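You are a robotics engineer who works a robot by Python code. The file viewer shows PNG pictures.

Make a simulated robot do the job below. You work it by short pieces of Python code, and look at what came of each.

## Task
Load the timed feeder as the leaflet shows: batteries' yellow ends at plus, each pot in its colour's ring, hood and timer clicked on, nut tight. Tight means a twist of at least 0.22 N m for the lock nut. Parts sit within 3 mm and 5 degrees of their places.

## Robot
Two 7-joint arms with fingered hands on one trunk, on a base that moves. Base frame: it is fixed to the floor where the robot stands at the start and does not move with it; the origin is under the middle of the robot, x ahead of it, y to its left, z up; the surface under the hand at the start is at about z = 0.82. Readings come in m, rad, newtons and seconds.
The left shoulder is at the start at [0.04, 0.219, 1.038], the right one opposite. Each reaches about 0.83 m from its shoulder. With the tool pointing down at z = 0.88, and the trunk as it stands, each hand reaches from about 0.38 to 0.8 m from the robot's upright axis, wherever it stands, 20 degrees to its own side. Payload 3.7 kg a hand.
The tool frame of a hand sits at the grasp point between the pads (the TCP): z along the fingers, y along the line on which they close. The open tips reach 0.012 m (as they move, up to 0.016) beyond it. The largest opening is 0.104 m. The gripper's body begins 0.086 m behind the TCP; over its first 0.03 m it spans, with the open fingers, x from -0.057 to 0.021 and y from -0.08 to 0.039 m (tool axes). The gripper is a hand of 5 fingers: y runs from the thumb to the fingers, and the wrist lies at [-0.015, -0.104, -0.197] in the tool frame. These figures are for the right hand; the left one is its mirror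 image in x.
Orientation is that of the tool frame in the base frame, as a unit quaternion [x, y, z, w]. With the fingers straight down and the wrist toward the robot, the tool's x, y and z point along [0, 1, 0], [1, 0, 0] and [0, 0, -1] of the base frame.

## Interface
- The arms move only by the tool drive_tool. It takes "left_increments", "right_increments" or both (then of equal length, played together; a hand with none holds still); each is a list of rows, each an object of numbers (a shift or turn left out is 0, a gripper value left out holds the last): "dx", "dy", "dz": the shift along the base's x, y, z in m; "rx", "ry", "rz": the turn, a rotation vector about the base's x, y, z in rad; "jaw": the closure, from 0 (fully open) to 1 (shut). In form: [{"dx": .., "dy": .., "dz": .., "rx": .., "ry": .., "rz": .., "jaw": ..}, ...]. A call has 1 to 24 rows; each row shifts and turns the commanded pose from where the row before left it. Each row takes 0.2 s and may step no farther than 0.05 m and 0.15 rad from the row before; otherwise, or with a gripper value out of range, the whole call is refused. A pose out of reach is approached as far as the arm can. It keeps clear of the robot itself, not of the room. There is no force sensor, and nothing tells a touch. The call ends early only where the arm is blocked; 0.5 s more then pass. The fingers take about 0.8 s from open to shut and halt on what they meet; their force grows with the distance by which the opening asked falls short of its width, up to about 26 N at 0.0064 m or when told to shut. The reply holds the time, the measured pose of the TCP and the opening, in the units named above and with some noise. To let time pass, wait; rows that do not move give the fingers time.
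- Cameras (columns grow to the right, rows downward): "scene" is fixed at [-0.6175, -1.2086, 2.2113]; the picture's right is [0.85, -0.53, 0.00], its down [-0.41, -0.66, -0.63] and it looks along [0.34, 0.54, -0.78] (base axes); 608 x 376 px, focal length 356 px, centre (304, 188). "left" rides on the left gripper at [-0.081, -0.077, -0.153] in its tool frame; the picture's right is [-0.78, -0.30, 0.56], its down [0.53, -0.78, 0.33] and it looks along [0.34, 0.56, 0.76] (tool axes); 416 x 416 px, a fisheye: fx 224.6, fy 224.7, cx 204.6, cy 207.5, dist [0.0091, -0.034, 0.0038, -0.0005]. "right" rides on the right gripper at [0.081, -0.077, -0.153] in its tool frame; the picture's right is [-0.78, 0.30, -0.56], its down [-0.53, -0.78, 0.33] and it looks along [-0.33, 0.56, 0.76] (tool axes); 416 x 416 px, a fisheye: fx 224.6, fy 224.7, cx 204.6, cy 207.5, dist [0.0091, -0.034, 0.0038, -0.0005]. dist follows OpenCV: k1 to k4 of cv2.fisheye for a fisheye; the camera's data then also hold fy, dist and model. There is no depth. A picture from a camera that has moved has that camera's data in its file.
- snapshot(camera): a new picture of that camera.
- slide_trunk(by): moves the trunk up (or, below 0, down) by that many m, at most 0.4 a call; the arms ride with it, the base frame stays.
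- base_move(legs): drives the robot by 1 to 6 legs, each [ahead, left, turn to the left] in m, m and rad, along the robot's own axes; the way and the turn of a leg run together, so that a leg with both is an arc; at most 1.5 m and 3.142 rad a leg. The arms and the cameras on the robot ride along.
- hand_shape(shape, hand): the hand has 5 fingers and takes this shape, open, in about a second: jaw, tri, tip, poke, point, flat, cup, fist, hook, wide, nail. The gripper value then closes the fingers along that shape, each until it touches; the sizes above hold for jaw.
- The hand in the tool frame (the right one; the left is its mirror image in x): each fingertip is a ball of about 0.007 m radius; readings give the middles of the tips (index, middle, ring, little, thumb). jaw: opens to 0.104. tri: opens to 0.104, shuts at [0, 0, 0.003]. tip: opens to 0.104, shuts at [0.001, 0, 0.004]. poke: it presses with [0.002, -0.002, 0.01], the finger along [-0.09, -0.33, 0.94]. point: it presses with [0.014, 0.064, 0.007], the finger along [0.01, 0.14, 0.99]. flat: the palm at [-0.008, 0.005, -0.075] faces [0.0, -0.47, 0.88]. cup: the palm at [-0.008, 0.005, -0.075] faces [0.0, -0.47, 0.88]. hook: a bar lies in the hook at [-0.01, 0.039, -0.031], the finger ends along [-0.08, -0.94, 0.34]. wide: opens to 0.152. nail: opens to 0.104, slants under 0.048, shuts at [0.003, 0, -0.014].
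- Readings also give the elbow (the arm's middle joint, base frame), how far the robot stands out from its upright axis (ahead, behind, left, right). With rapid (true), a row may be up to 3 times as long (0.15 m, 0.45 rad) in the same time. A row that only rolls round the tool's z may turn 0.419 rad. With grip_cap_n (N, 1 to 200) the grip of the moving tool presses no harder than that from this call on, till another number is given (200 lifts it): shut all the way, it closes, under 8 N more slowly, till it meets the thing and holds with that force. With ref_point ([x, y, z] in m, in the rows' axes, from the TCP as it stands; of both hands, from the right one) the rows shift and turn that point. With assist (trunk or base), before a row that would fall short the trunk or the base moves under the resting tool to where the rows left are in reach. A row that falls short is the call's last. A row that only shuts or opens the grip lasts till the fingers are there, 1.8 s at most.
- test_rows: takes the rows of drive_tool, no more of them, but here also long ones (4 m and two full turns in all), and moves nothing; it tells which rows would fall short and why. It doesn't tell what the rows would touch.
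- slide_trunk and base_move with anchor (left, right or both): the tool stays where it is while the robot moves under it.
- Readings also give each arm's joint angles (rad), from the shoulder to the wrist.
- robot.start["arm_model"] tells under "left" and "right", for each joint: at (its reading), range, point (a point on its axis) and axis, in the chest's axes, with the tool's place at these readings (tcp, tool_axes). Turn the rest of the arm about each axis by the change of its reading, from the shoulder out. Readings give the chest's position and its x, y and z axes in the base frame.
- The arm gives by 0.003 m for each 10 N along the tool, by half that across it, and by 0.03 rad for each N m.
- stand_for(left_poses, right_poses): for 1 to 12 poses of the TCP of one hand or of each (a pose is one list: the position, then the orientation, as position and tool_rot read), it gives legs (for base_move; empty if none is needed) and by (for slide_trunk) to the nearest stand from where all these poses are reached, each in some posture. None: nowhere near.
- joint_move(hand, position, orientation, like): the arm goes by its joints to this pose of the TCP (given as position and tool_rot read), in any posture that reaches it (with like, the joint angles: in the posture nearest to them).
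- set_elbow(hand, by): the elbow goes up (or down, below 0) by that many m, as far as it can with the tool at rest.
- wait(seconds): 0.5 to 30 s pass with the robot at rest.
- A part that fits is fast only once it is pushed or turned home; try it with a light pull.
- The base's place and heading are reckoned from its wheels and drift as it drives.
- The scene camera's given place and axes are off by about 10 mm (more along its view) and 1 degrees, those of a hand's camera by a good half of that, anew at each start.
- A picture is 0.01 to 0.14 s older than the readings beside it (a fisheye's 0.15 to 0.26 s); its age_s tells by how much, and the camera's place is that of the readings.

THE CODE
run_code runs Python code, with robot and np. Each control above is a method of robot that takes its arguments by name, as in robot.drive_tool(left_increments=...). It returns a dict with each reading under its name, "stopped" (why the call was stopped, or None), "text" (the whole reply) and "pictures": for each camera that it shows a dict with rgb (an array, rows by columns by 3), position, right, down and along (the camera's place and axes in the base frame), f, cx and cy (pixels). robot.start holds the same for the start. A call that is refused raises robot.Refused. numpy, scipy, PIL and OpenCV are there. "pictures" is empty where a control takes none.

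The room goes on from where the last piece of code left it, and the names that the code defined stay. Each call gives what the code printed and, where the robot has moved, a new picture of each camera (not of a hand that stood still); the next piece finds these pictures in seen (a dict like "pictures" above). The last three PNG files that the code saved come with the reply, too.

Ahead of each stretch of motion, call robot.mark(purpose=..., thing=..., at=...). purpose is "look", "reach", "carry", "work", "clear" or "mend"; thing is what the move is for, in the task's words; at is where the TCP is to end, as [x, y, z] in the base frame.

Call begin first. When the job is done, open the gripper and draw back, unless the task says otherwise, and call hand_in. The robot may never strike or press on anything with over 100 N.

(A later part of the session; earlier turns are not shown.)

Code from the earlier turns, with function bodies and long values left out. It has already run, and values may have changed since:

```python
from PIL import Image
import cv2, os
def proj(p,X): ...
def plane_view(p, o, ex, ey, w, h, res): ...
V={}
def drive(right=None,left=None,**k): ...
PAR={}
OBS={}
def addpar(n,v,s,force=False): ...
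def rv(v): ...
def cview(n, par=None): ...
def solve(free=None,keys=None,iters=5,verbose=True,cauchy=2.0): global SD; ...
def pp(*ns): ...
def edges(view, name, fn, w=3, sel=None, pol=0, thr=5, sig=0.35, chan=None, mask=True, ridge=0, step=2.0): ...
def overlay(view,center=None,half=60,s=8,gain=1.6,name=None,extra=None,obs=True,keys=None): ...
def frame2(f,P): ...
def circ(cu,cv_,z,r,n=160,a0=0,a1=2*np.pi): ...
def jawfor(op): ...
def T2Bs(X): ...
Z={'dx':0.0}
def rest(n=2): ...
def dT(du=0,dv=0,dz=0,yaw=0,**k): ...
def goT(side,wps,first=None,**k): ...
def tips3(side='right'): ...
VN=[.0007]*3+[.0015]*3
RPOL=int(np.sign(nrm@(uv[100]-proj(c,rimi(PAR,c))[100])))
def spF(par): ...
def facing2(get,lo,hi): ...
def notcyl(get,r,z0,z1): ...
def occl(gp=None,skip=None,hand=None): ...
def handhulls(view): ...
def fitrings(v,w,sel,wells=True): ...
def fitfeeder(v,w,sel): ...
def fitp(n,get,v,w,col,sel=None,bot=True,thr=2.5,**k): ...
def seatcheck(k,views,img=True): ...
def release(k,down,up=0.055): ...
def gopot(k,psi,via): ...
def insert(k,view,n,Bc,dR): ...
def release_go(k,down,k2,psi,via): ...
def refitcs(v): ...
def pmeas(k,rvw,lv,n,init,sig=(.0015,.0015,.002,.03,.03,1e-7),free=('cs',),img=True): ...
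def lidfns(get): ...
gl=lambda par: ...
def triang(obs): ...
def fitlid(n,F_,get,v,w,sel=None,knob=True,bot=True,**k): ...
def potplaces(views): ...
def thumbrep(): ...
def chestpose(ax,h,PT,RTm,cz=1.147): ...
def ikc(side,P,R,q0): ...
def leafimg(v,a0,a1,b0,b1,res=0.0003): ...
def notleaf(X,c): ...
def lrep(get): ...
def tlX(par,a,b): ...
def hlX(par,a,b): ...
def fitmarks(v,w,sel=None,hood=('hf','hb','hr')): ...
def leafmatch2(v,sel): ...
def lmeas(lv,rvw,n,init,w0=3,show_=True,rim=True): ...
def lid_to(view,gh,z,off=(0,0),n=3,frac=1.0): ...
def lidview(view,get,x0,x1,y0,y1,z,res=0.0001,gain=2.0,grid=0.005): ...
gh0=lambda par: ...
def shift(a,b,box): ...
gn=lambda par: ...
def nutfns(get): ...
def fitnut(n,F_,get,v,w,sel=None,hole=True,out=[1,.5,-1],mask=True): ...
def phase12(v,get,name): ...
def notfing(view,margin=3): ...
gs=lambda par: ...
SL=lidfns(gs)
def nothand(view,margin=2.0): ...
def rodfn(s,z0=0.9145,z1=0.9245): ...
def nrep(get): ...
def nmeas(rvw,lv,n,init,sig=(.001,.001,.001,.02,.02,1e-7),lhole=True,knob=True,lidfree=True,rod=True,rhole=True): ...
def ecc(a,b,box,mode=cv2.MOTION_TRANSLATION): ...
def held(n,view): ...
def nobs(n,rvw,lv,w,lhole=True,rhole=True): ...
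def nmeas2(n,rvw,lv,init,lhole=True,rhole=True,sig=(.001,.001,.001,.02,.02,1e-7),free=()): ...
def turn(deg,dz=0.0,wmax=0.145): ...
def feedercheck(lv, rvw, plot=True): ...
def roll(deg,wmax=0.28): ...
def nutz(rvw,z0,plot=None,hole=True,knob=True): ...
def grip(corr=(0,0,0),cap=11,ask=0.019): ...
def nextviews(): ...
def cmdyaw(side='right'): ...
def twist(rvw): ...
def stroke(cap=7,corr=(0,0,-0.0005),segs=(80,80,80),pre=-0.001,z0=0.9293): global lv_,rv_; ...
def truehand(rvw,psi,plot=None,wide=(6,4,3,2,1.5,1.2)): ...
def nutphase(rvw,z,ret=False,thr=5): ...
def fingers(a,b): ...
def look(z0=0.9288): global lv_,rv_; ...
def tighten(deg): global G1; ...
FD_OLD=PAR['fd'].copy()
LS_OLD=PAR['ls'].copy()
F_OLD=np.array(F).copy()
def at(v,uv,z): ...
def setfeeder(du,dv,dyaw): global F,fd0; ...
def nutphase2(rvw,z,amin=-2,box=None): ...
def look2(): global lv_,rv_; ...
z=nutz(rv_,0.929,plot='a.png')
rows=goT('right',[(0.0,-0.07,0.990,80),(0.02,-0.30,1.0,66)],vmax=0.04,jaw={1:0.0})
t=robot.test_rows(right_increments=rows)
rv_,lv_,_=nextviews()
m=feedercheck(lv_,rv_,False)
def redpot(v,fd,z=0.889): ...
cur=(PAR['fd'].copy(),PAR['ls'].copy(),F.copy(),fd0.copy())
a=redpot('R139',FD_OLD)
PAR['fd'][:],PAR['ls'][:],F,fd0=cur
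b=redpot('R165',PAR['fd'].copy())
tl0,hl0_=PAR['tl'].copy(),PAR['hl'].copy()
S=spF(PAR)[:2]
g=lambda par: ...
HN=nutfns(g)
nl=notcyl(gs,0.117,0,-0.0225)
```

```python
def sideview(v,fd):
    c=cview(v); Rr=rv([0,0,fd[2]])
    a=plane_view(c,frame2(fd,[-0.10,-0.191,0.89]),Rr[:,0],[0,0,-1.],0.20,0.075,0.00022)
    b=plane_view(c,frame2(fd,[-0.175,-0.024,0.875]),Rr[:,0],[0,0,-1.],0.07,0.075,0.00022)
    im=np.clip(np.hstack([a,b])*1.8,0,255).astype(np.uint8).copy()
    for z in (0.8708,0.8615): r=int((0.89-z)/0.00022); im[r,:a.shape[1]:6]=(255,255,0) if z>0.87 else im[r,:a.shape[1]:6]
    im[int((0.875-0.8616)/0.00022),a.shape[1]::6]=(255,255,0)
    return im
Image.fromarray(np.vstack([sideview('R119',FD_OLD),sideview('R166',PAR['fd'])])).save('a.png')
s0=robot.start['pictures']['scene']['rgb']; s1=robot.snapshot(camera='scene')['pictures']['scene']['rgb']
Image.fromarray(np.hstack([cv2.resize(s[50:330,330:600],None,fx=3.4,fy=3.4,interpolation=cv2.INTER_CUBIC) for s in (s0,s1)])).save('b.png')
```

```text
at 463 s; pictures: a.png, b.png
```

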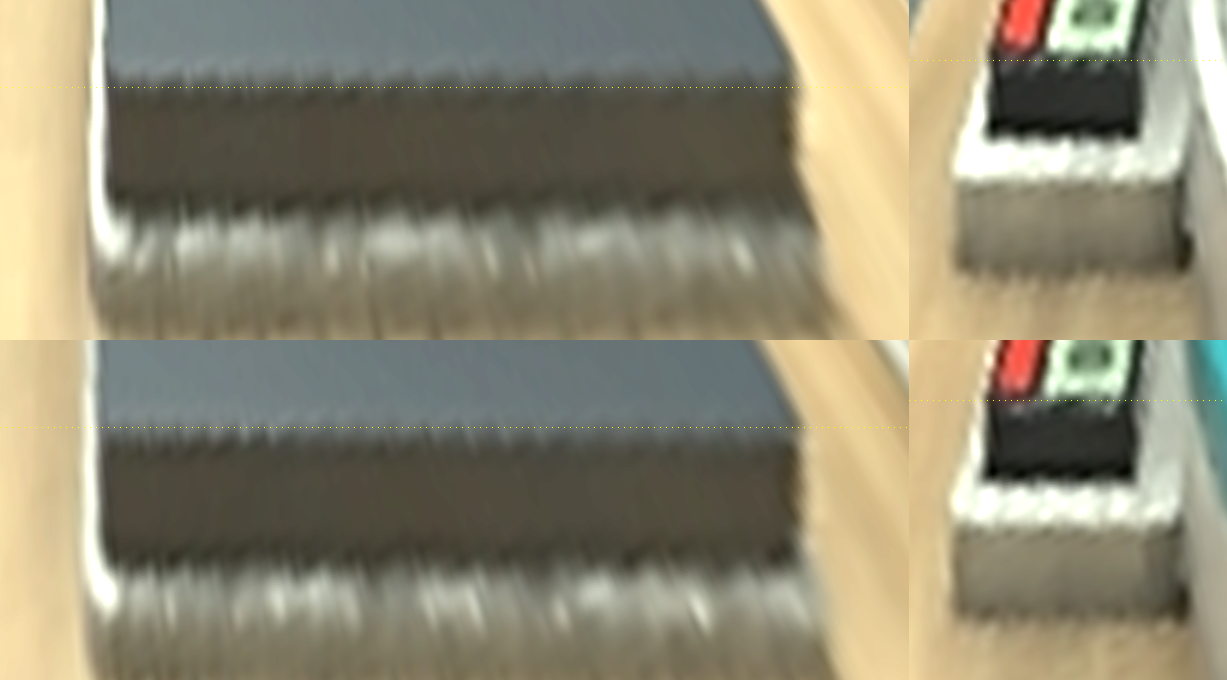

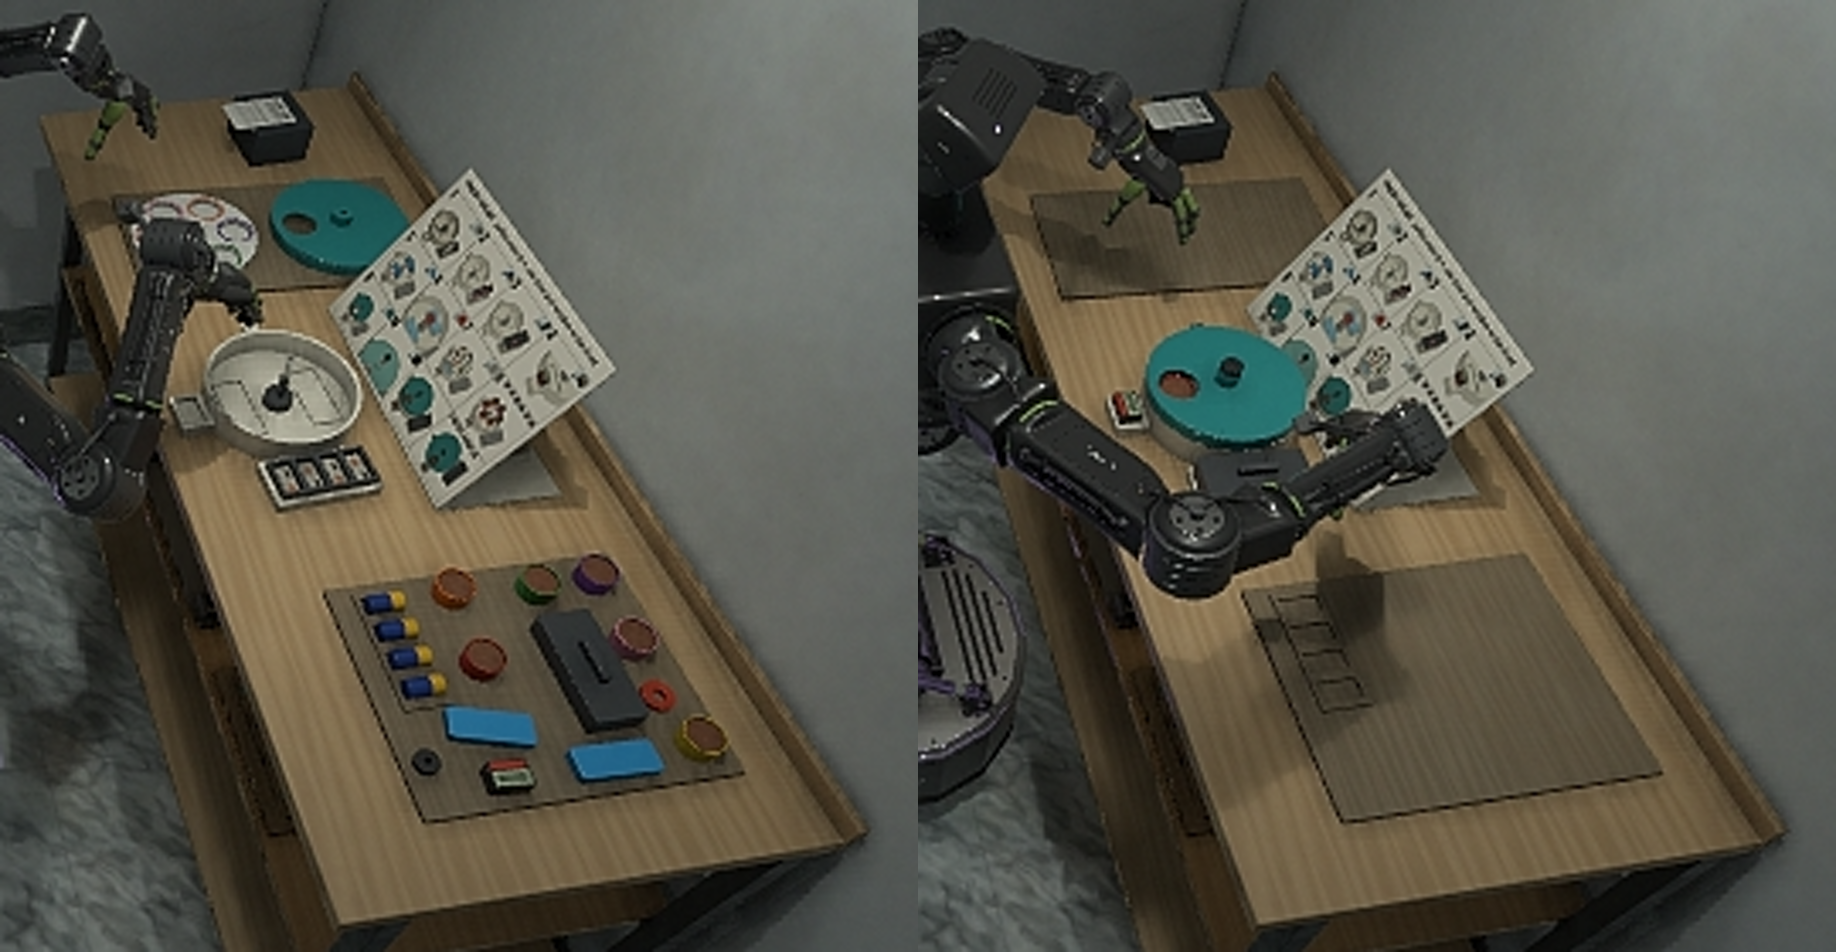

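Request:
hand_in()

```text
Handed in.
```

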